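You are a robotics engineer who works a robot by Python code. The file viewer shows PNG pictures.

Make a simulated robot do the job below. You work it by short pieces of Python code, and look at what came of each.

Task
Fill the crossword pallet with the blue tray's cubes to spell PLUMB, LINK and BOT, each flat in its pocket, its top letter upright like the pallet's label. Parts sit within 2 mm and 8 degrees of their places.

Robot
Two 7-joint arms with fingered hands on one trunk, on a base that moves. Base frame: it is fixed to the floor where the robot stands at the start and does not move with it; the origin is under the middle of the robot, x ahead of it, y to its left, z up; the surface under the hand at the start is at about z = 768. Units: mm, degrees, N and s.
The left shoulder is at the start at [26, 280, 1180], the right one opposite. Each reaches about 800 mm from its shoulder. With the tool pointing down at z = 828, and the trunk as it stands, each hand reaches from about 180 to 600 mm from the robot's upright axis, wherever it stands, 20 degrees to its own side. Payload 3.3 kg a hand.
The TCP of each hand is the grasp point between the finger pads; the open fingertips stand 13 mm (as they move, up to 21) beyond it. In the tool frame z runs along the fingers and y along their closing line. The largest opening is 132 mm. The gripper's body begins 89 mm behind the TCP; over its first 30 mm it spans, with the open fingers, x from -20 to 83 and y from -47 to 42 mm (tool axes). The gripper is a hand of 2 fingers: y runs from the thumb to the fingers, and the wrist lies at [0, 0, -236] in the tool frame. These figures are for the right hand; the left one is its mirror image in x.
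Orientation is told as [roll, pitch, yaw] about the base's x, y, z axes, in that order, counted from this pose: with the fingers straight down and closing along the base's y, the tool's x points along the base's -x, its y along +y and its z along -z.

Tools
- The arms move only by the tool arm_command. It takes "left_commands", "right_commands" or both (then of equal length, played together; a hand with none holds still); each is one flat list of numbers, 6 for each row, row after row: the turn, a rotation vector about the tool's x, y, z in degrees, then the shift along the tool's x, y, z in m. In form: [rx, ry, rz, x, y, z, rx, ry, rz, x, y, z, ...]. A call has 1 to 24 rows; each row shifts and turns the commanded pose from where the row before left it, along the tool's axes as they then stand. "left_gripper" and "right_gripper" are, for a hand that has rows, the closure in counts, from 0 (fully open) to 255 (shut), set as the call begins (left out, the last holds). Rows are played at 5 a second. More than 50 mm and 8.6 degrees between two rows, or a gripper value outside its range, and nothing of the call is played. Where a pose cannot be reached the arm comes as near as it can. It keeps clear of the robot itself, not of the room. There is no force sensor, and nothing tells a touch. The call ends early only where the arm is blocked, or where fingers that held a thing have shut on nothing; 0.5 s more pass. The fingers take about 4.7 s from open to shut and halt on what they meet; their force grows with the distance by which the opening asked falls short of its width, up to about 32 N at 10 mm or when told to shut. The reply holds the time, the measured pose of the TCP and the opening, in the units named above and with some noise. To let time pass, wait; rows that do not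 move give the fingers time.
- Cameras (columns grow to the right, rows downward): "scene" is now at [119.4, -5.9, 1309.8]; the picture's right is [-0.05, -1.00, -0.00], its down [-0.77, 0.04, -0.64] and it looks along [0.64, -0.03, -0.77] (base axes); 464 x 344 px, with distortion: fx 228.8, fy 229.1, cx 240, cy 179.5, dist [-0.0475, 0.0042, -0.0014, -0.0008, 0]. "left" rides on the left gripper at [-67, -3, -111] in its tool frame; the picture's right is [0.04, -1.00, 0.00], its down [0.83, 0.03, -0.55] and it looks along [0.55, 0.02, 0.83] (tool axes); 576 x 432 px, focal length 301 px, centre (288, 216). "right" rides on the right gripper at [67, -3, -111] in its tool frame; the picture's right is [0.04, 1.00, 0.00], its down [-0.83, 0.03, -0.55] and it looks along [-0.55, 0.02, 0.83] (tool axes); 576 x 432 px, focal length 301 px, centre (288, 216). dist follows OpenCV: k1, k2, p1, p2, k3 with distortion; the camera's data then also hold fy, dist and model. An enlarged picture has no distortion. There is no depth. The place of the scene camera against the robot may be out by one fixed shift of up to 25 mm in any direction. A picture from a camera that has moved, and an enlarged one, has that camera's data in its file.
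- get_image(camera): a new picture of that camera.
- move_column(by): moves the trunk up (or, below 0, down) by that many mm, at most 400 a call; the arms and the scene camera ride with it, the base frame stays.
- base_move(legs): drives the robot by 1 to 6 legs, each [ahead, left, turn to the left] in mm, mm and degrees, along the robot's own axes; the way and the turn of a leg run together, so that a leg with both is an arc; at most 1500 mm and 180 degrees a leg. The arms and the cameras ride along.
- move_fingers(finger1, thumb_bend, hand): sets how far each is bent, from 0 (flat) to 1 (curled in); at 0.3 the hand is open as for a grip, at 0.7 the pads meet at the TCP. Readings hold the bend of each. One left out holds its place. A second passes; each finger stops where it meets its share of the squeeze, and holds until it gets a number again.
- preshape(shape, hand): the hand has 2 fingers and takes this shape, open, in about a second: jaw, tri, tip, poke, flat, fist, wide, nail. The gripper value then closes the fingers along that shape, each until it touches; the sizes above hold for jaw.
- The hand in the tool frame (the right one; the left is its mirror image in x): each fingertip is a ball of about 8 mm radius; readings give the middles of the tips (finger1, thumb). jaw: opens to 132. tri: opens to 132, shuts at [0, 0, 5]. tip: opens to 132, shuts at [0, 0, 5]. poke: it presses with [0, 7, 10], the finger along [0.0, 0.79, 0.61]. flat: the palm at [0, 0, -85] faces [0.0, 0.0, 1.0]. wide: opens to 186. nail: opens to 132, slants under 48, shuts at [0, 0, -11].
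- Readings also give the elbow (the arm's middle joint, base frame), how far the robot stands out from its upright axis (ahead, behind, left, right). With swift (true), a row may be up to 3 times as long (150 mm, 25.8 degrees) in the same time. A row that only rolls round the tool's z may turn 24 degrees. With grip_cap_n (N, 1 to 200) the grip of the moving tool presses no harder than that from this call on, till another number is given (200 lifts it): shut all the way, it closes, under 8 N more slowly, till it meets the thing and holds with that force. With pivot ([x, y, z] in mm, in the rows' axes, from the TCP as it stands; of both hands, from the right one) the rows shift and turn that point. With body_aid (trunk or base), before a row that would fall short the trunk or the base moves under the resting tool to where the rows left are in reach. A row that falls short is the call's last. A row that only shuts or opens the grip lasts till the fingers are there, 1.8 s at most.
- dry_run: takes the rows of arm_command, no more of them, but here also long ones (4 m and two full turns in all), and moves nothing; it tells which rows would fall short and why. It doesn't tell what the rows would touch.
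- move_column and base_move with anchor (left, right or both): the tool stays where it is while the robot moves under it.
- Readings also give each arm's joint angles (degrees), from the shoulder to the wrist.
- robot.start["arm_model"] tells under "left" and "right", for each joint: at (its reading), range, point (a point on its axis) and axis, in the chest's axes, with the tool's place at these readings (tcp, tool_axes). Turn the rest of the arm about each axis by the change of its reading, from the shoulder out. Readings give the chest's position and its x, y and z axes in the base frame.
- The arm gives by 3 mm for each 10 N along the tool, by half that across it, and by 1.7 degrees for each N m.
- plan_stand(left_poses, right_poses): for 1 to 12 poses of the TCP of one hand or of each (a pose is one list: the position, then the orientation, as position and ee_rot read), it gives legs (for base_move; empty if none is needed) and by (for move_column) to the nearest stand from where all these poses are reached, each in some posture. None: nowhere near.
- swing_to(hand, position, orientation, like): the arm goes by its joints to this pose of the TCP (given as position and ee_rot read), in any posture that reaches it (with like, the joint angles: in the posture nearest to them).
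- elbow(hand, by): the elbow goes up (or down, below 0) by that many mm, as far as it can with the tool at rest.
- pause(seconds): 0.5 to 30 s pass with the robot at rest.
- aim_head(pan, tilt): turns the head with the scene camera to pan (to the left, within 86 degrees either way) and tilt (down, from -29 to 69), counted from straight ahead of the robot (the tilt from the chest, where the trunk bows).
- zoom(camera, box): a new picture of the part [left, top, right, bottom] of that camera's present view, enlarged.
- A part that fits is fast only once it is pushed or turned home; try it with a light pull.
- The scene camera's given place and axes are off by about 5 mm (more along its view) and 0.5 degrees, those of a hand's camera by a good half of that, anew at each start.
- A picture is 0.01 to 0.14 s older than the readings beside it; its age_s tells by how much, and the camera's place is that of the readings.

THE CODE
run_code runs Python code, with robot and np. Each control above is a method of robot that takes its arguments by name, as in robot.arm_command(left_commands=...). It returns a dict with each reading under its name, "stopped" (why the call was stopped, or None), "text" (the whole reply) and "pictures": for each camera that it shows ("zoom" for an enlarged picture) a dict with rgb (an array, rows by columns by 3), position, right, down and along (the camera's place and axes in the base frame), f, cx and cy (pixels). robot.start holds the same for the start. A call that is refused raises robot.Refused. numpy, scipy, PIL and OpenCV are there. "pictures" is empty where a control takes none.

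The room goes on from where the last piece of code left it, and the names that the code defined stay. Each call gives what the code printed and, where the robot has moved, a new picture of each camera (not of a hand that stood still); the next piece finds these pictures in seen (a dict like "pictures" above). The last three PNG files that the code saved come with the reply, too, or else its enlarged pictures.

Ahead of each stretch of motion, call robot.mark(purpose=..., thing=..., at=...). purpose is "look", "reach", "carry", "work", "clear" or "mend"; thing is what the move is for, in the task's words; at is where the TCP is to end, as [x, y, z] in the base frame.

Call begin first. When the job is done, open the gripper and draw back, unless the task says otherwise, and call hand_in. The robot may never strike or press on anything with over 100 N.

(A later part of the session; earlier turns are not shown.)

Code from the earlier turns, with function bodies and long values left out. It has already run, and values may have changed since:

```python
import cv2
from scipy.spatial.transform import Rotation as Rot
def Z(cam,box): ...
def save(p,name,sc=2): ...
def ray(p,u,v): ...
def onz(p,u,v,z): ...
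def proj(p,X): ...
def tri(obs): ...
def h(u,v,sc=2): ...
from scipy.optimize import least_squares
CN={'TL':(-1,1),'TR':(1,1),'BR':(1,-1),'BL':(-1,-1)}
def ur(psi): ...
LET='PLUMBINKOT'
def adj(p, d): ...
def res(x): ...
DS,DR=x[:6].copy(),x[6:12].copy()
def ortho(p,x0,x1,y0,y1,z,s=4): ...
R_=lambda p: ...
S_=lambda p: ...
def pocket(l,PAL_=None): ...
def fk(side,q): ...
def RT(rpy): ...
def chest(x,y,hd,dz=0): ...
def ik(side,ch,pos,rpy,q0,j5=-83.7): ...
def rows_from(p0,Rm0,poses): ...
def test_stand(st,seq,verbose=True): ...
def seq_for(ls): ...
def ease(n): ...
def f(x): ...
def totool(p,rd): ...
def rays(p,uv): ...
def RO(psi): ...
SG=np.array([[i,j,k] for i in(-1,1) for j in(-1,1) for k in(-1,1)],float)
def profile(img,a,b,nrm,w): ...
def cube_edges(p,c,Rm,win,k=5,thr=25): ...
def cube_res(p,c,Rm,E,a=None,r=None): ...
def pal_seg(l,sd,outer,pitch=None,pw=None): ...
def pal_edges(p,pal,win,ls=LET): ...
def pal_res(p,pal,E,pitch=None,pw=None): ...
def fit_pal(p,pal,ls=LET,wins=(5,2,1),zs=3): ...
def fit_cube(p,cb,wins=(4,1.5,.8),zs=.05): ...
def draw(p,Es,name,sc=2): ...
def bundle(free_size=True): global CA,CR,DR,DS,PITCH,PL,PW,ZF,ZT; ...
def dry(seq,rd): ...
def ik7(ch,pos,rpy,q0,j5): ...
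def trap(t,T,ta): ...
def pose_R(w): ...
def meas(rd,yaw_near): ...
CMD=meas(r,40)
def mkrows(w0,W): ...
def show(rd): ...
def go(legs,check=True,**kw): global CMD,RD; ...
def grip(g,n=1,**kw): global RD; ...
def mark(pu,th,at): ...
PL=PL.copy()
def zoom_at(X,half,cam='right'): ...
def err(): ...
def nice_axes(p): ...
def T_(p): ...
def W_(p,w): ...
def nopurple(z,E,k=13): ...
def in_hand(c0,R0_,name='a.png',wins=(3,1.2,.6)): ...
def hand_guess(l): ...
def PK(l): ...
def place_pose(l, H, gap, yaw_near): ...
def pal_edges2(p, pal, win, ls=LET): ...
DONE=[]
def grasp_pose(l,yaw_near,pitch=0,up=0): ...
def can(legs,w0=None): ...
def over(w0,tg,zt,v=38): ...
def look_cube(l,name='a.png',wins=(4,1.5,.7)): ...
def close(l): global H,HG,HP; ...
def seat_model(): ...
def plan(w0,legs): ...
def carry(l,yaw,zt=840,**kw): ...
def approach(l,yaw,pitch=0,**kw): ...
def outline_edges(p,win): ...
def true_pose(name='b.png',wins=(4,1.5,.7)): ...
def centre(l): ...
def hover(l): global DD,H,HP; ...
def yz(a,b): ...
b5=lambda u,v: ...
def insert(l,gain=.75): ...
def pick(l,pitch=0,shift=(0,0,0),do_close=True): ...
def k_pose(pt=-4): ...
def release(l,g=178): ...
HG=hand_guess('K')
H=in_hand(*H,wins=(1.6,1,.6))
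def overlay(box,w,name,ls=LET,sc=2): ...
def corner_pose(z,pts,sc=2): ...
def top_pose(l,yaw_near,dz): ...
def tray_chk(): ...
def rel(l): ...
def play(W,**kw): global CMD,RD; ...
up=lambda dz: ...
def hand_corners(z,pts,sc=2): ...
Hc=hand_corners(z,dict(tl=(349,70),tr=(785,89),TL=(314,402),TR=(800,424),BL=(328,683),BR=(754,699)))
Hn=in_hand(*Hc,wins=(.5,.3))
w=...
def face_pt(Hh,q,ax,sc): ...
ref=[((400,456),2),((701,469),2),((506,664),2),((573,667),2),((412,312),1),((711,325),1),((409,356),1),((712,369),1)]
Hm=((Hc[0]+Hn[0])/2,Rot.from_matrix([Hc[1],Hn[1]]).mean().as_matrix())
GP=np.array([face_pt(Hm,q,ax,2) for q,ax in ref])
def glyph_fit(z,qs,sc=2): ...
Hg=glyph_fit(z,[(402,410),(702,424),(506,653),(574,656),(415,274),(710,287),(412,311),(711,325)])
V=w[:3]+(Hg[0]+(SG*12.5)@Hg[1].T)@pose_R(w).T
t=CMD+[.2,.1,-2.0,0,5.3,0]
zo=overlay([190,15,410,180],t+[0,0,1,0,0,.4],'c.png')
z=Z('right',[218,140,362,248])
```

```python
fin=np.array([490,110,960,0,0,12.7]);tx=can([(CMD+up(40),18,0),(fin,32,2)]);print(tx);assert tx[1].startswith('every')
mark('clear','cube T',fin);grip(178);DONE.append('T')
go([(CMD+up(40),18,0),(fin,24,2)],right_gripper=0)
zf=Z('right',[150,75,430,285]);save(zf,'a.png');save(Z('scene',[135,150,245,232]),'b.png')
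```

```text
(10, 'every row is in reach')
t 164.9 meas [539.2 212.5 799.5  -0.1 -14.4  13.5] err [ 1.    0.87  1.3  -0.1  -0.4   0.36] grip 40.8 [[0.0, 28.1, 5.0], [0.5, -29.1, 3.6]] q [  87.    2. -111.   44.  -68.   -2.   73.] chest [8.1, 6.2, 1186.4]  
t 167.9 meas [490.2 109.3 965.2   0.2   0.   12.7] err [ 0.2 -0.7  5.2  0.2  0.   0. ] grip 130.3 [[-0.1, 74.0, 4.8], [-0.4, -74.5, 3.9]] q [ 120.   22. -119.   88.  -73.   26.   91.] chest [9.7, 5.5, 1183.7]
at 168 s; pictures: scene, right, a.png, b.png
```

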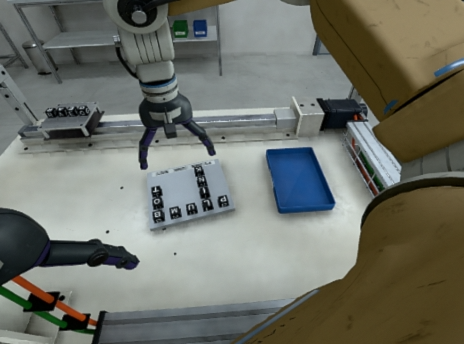

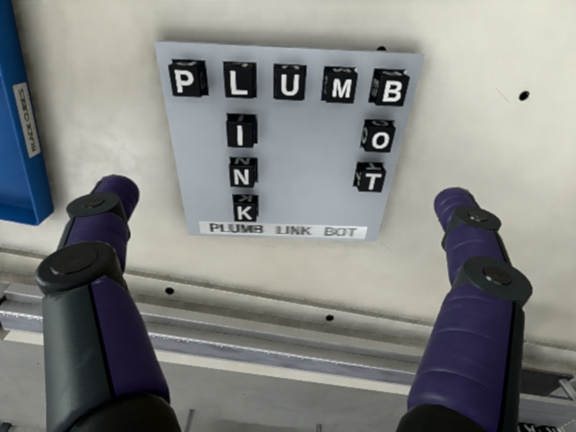

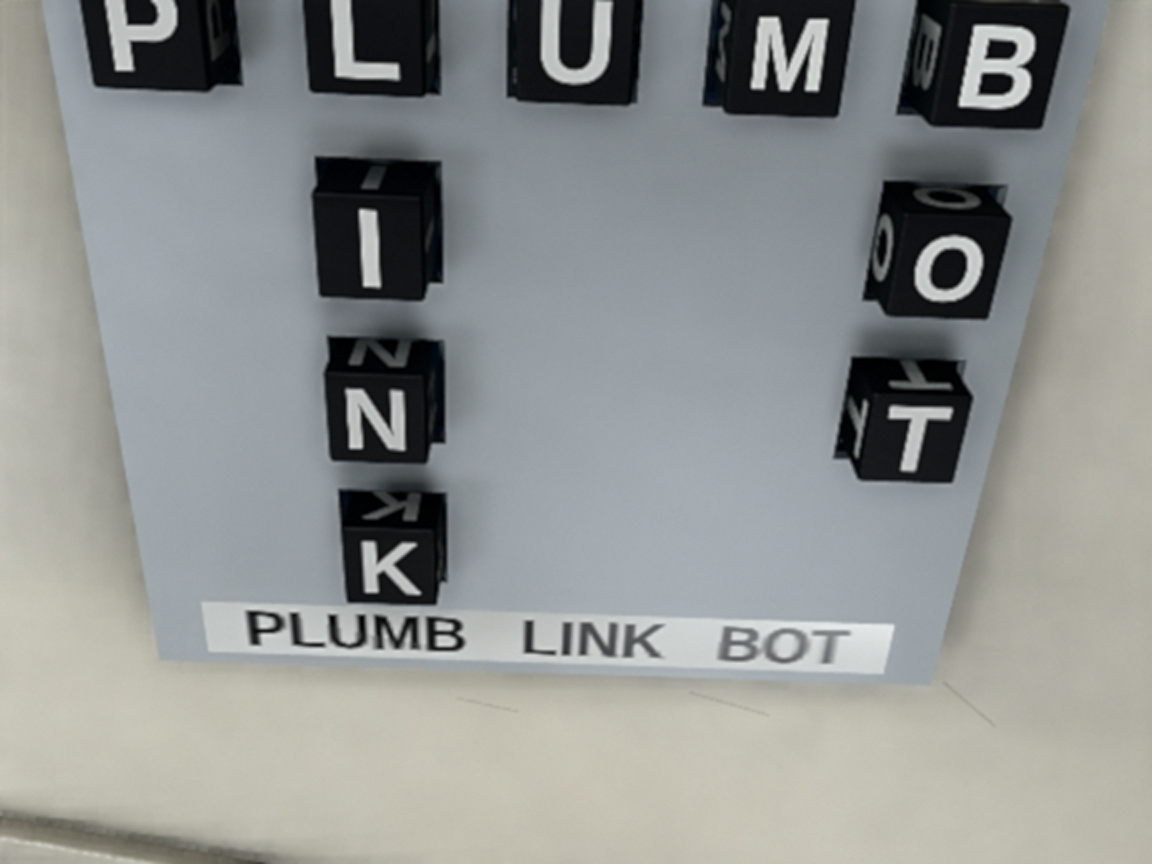

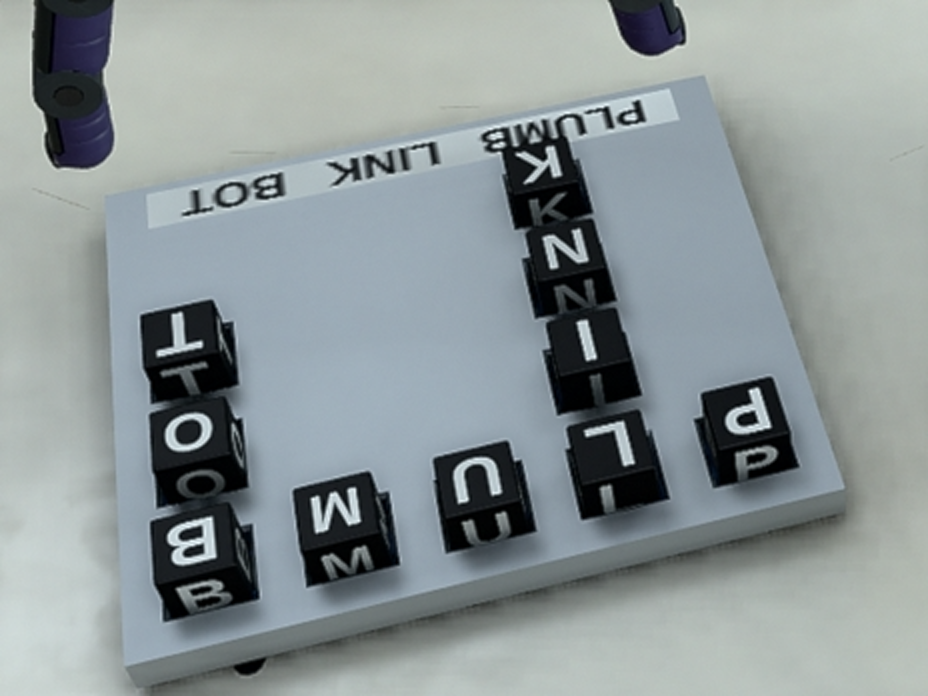

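```python
w=corner_pose(zf,[('I','TL',(315,156)),('I','TR',(441,162)),('I','BR',(443,282)),('N','TL',(327,336)),('N','TR',(444,341)),('N','BR',(446,443)),('K','TL',(339,489)),('K','TR',(446,493)),('O','TL',(883,180)),('O','TR',(1007,185)),('O','BL',(863,300)),('T','TL',(851,357)),('T','TR',(966,361)),('T','BL',(834,458)),('P','BR',(243,85)),('M','BL',(703,105)),('B','BL',(896,113))])
Rm=RO(PL[3]);top=lambda l:[PK(l)+Rm@[i*12.2,j*12.2,16.7] for i,j in CN.values()]
def outl(p,im,l,sc):
    cv2.polylines(im,[np.round(((proj(p,top(l))+.5)*sc-.5)*16).astype(np.int32)],True,(255,40,40),1,cv2.LINE_AA,4)
F=W_(seen['right'],w);ims=[]
for l in LET:
    u,v=proj(F,PK(l)+[0,0,10])[0];z=Z('right',[u-48,v-36,u+48,v+36]);im=(255*(z['rgb']/255)**.6).astype(np.uint8);outl(W_(z,w),im,l,1);ims.append(im[66:366,138:438])
save(np.vstack([np.hstack(ims[:5]),np.hstack(ims[5:])]),'a.png',1)
zs=Z('scene',[135,150,245,232]);cs=[((-27,27),(846,489)),((203,27),(125,667)),((203,-178),(105,196)),((-27,-178),(705,75))]
so=least_squares(lambda d:np.r_[np.concatenate([proj(adj(zs,d),PL[:3]+Rm@[*a,0])[0]-h(*q) for a,q in cs])/.4,(d-DS)/[15,15,15,.5,.5,.5]],DS)
im=cv2.resize((255*(zs['rgb']/255)**.6).astype(np.uint8),None,fx=3,fy=3,interpolation=cv2.INTER_CUBIC)
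for l in LET:outl(adj(zs,so.x),im,l,3)
save(im,'b.png',1)
```

```text
true [488.71 109.03 964.48   0.21   0.03  12.85] true-cmd [-1.29 -0.97  4.48  0.21  0.03  0.15] rms px 0.62
at 168 s; pictures: a.png, b.png
```

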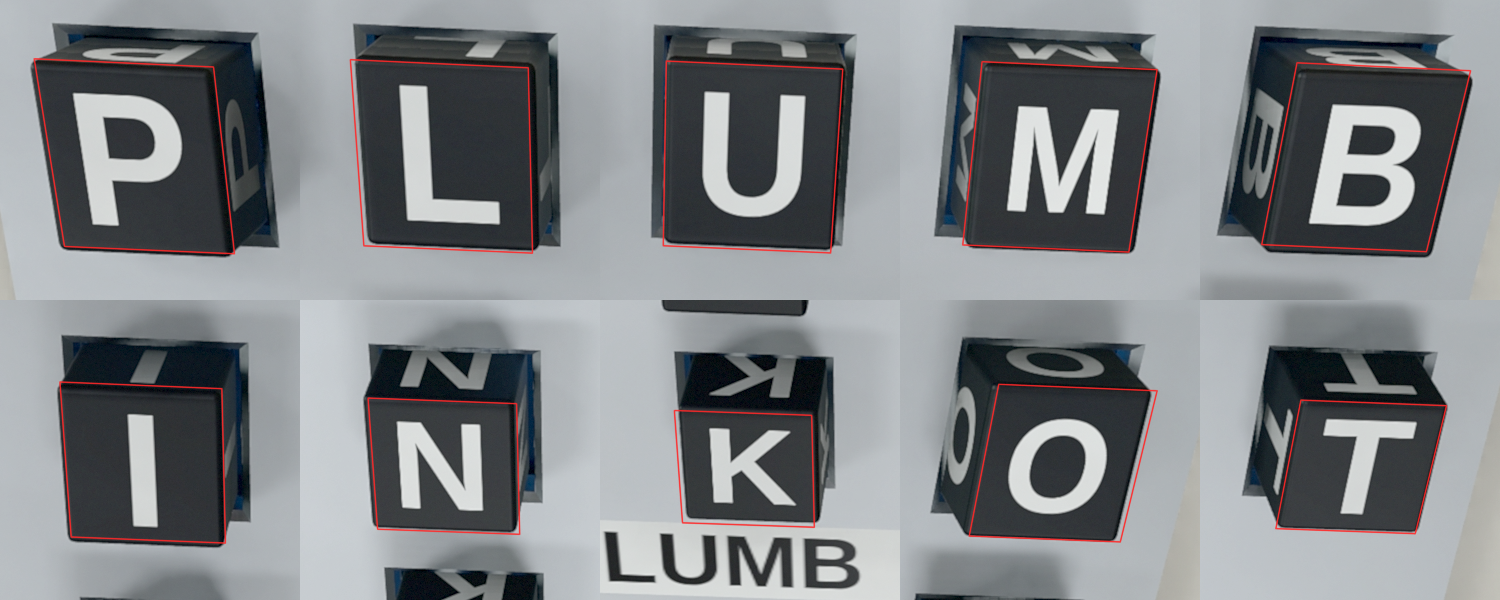

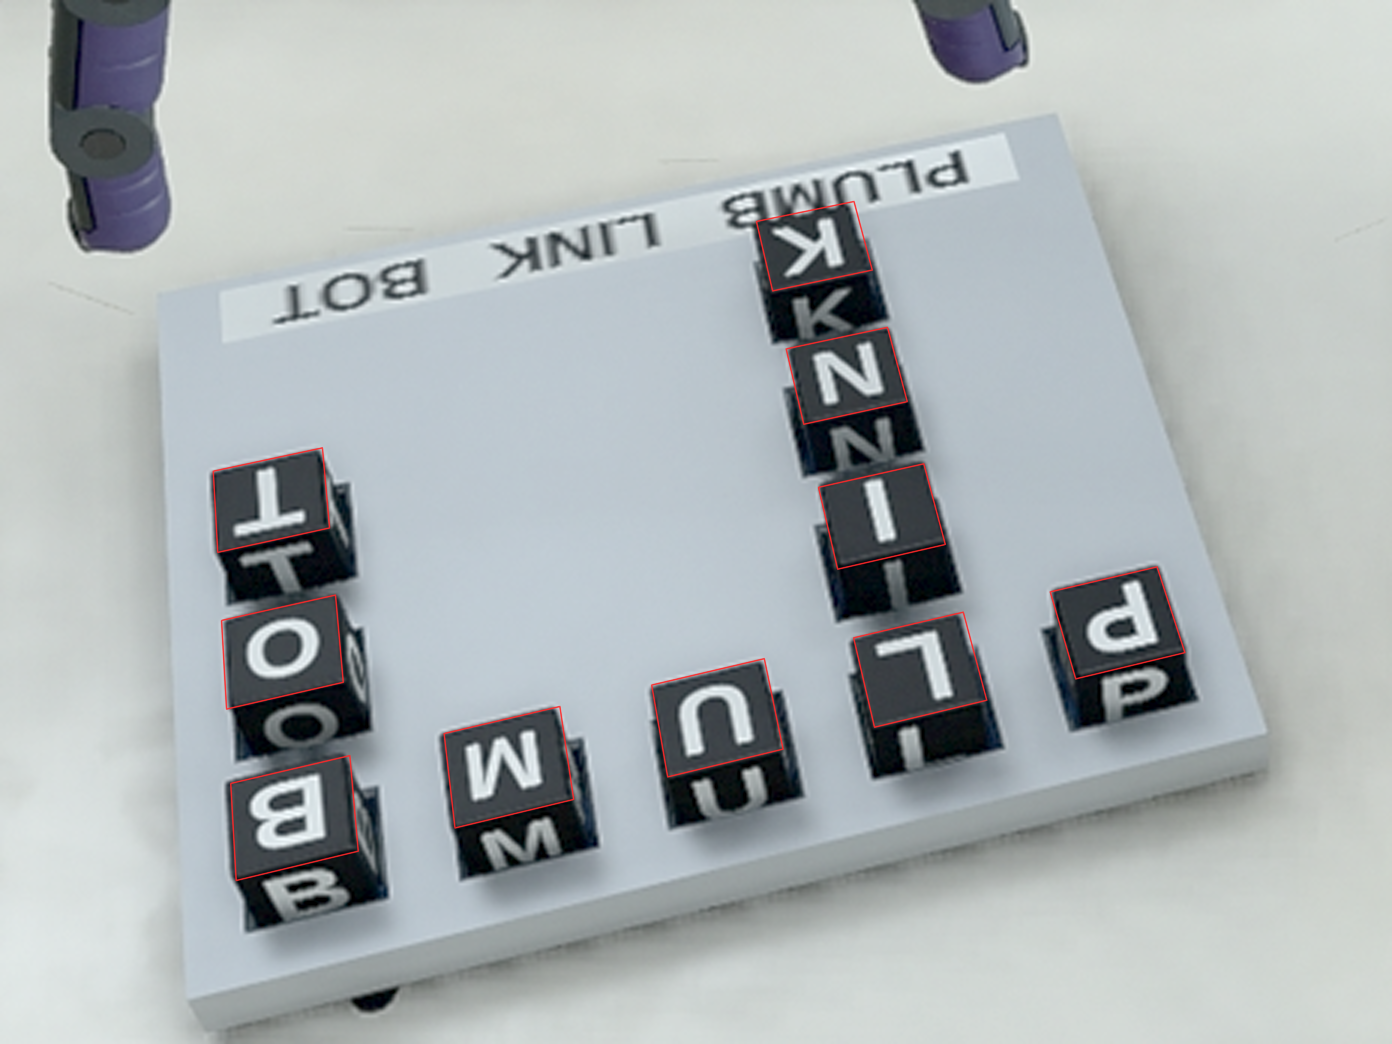

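Request:
hand_in()

```text
Handed in.
```

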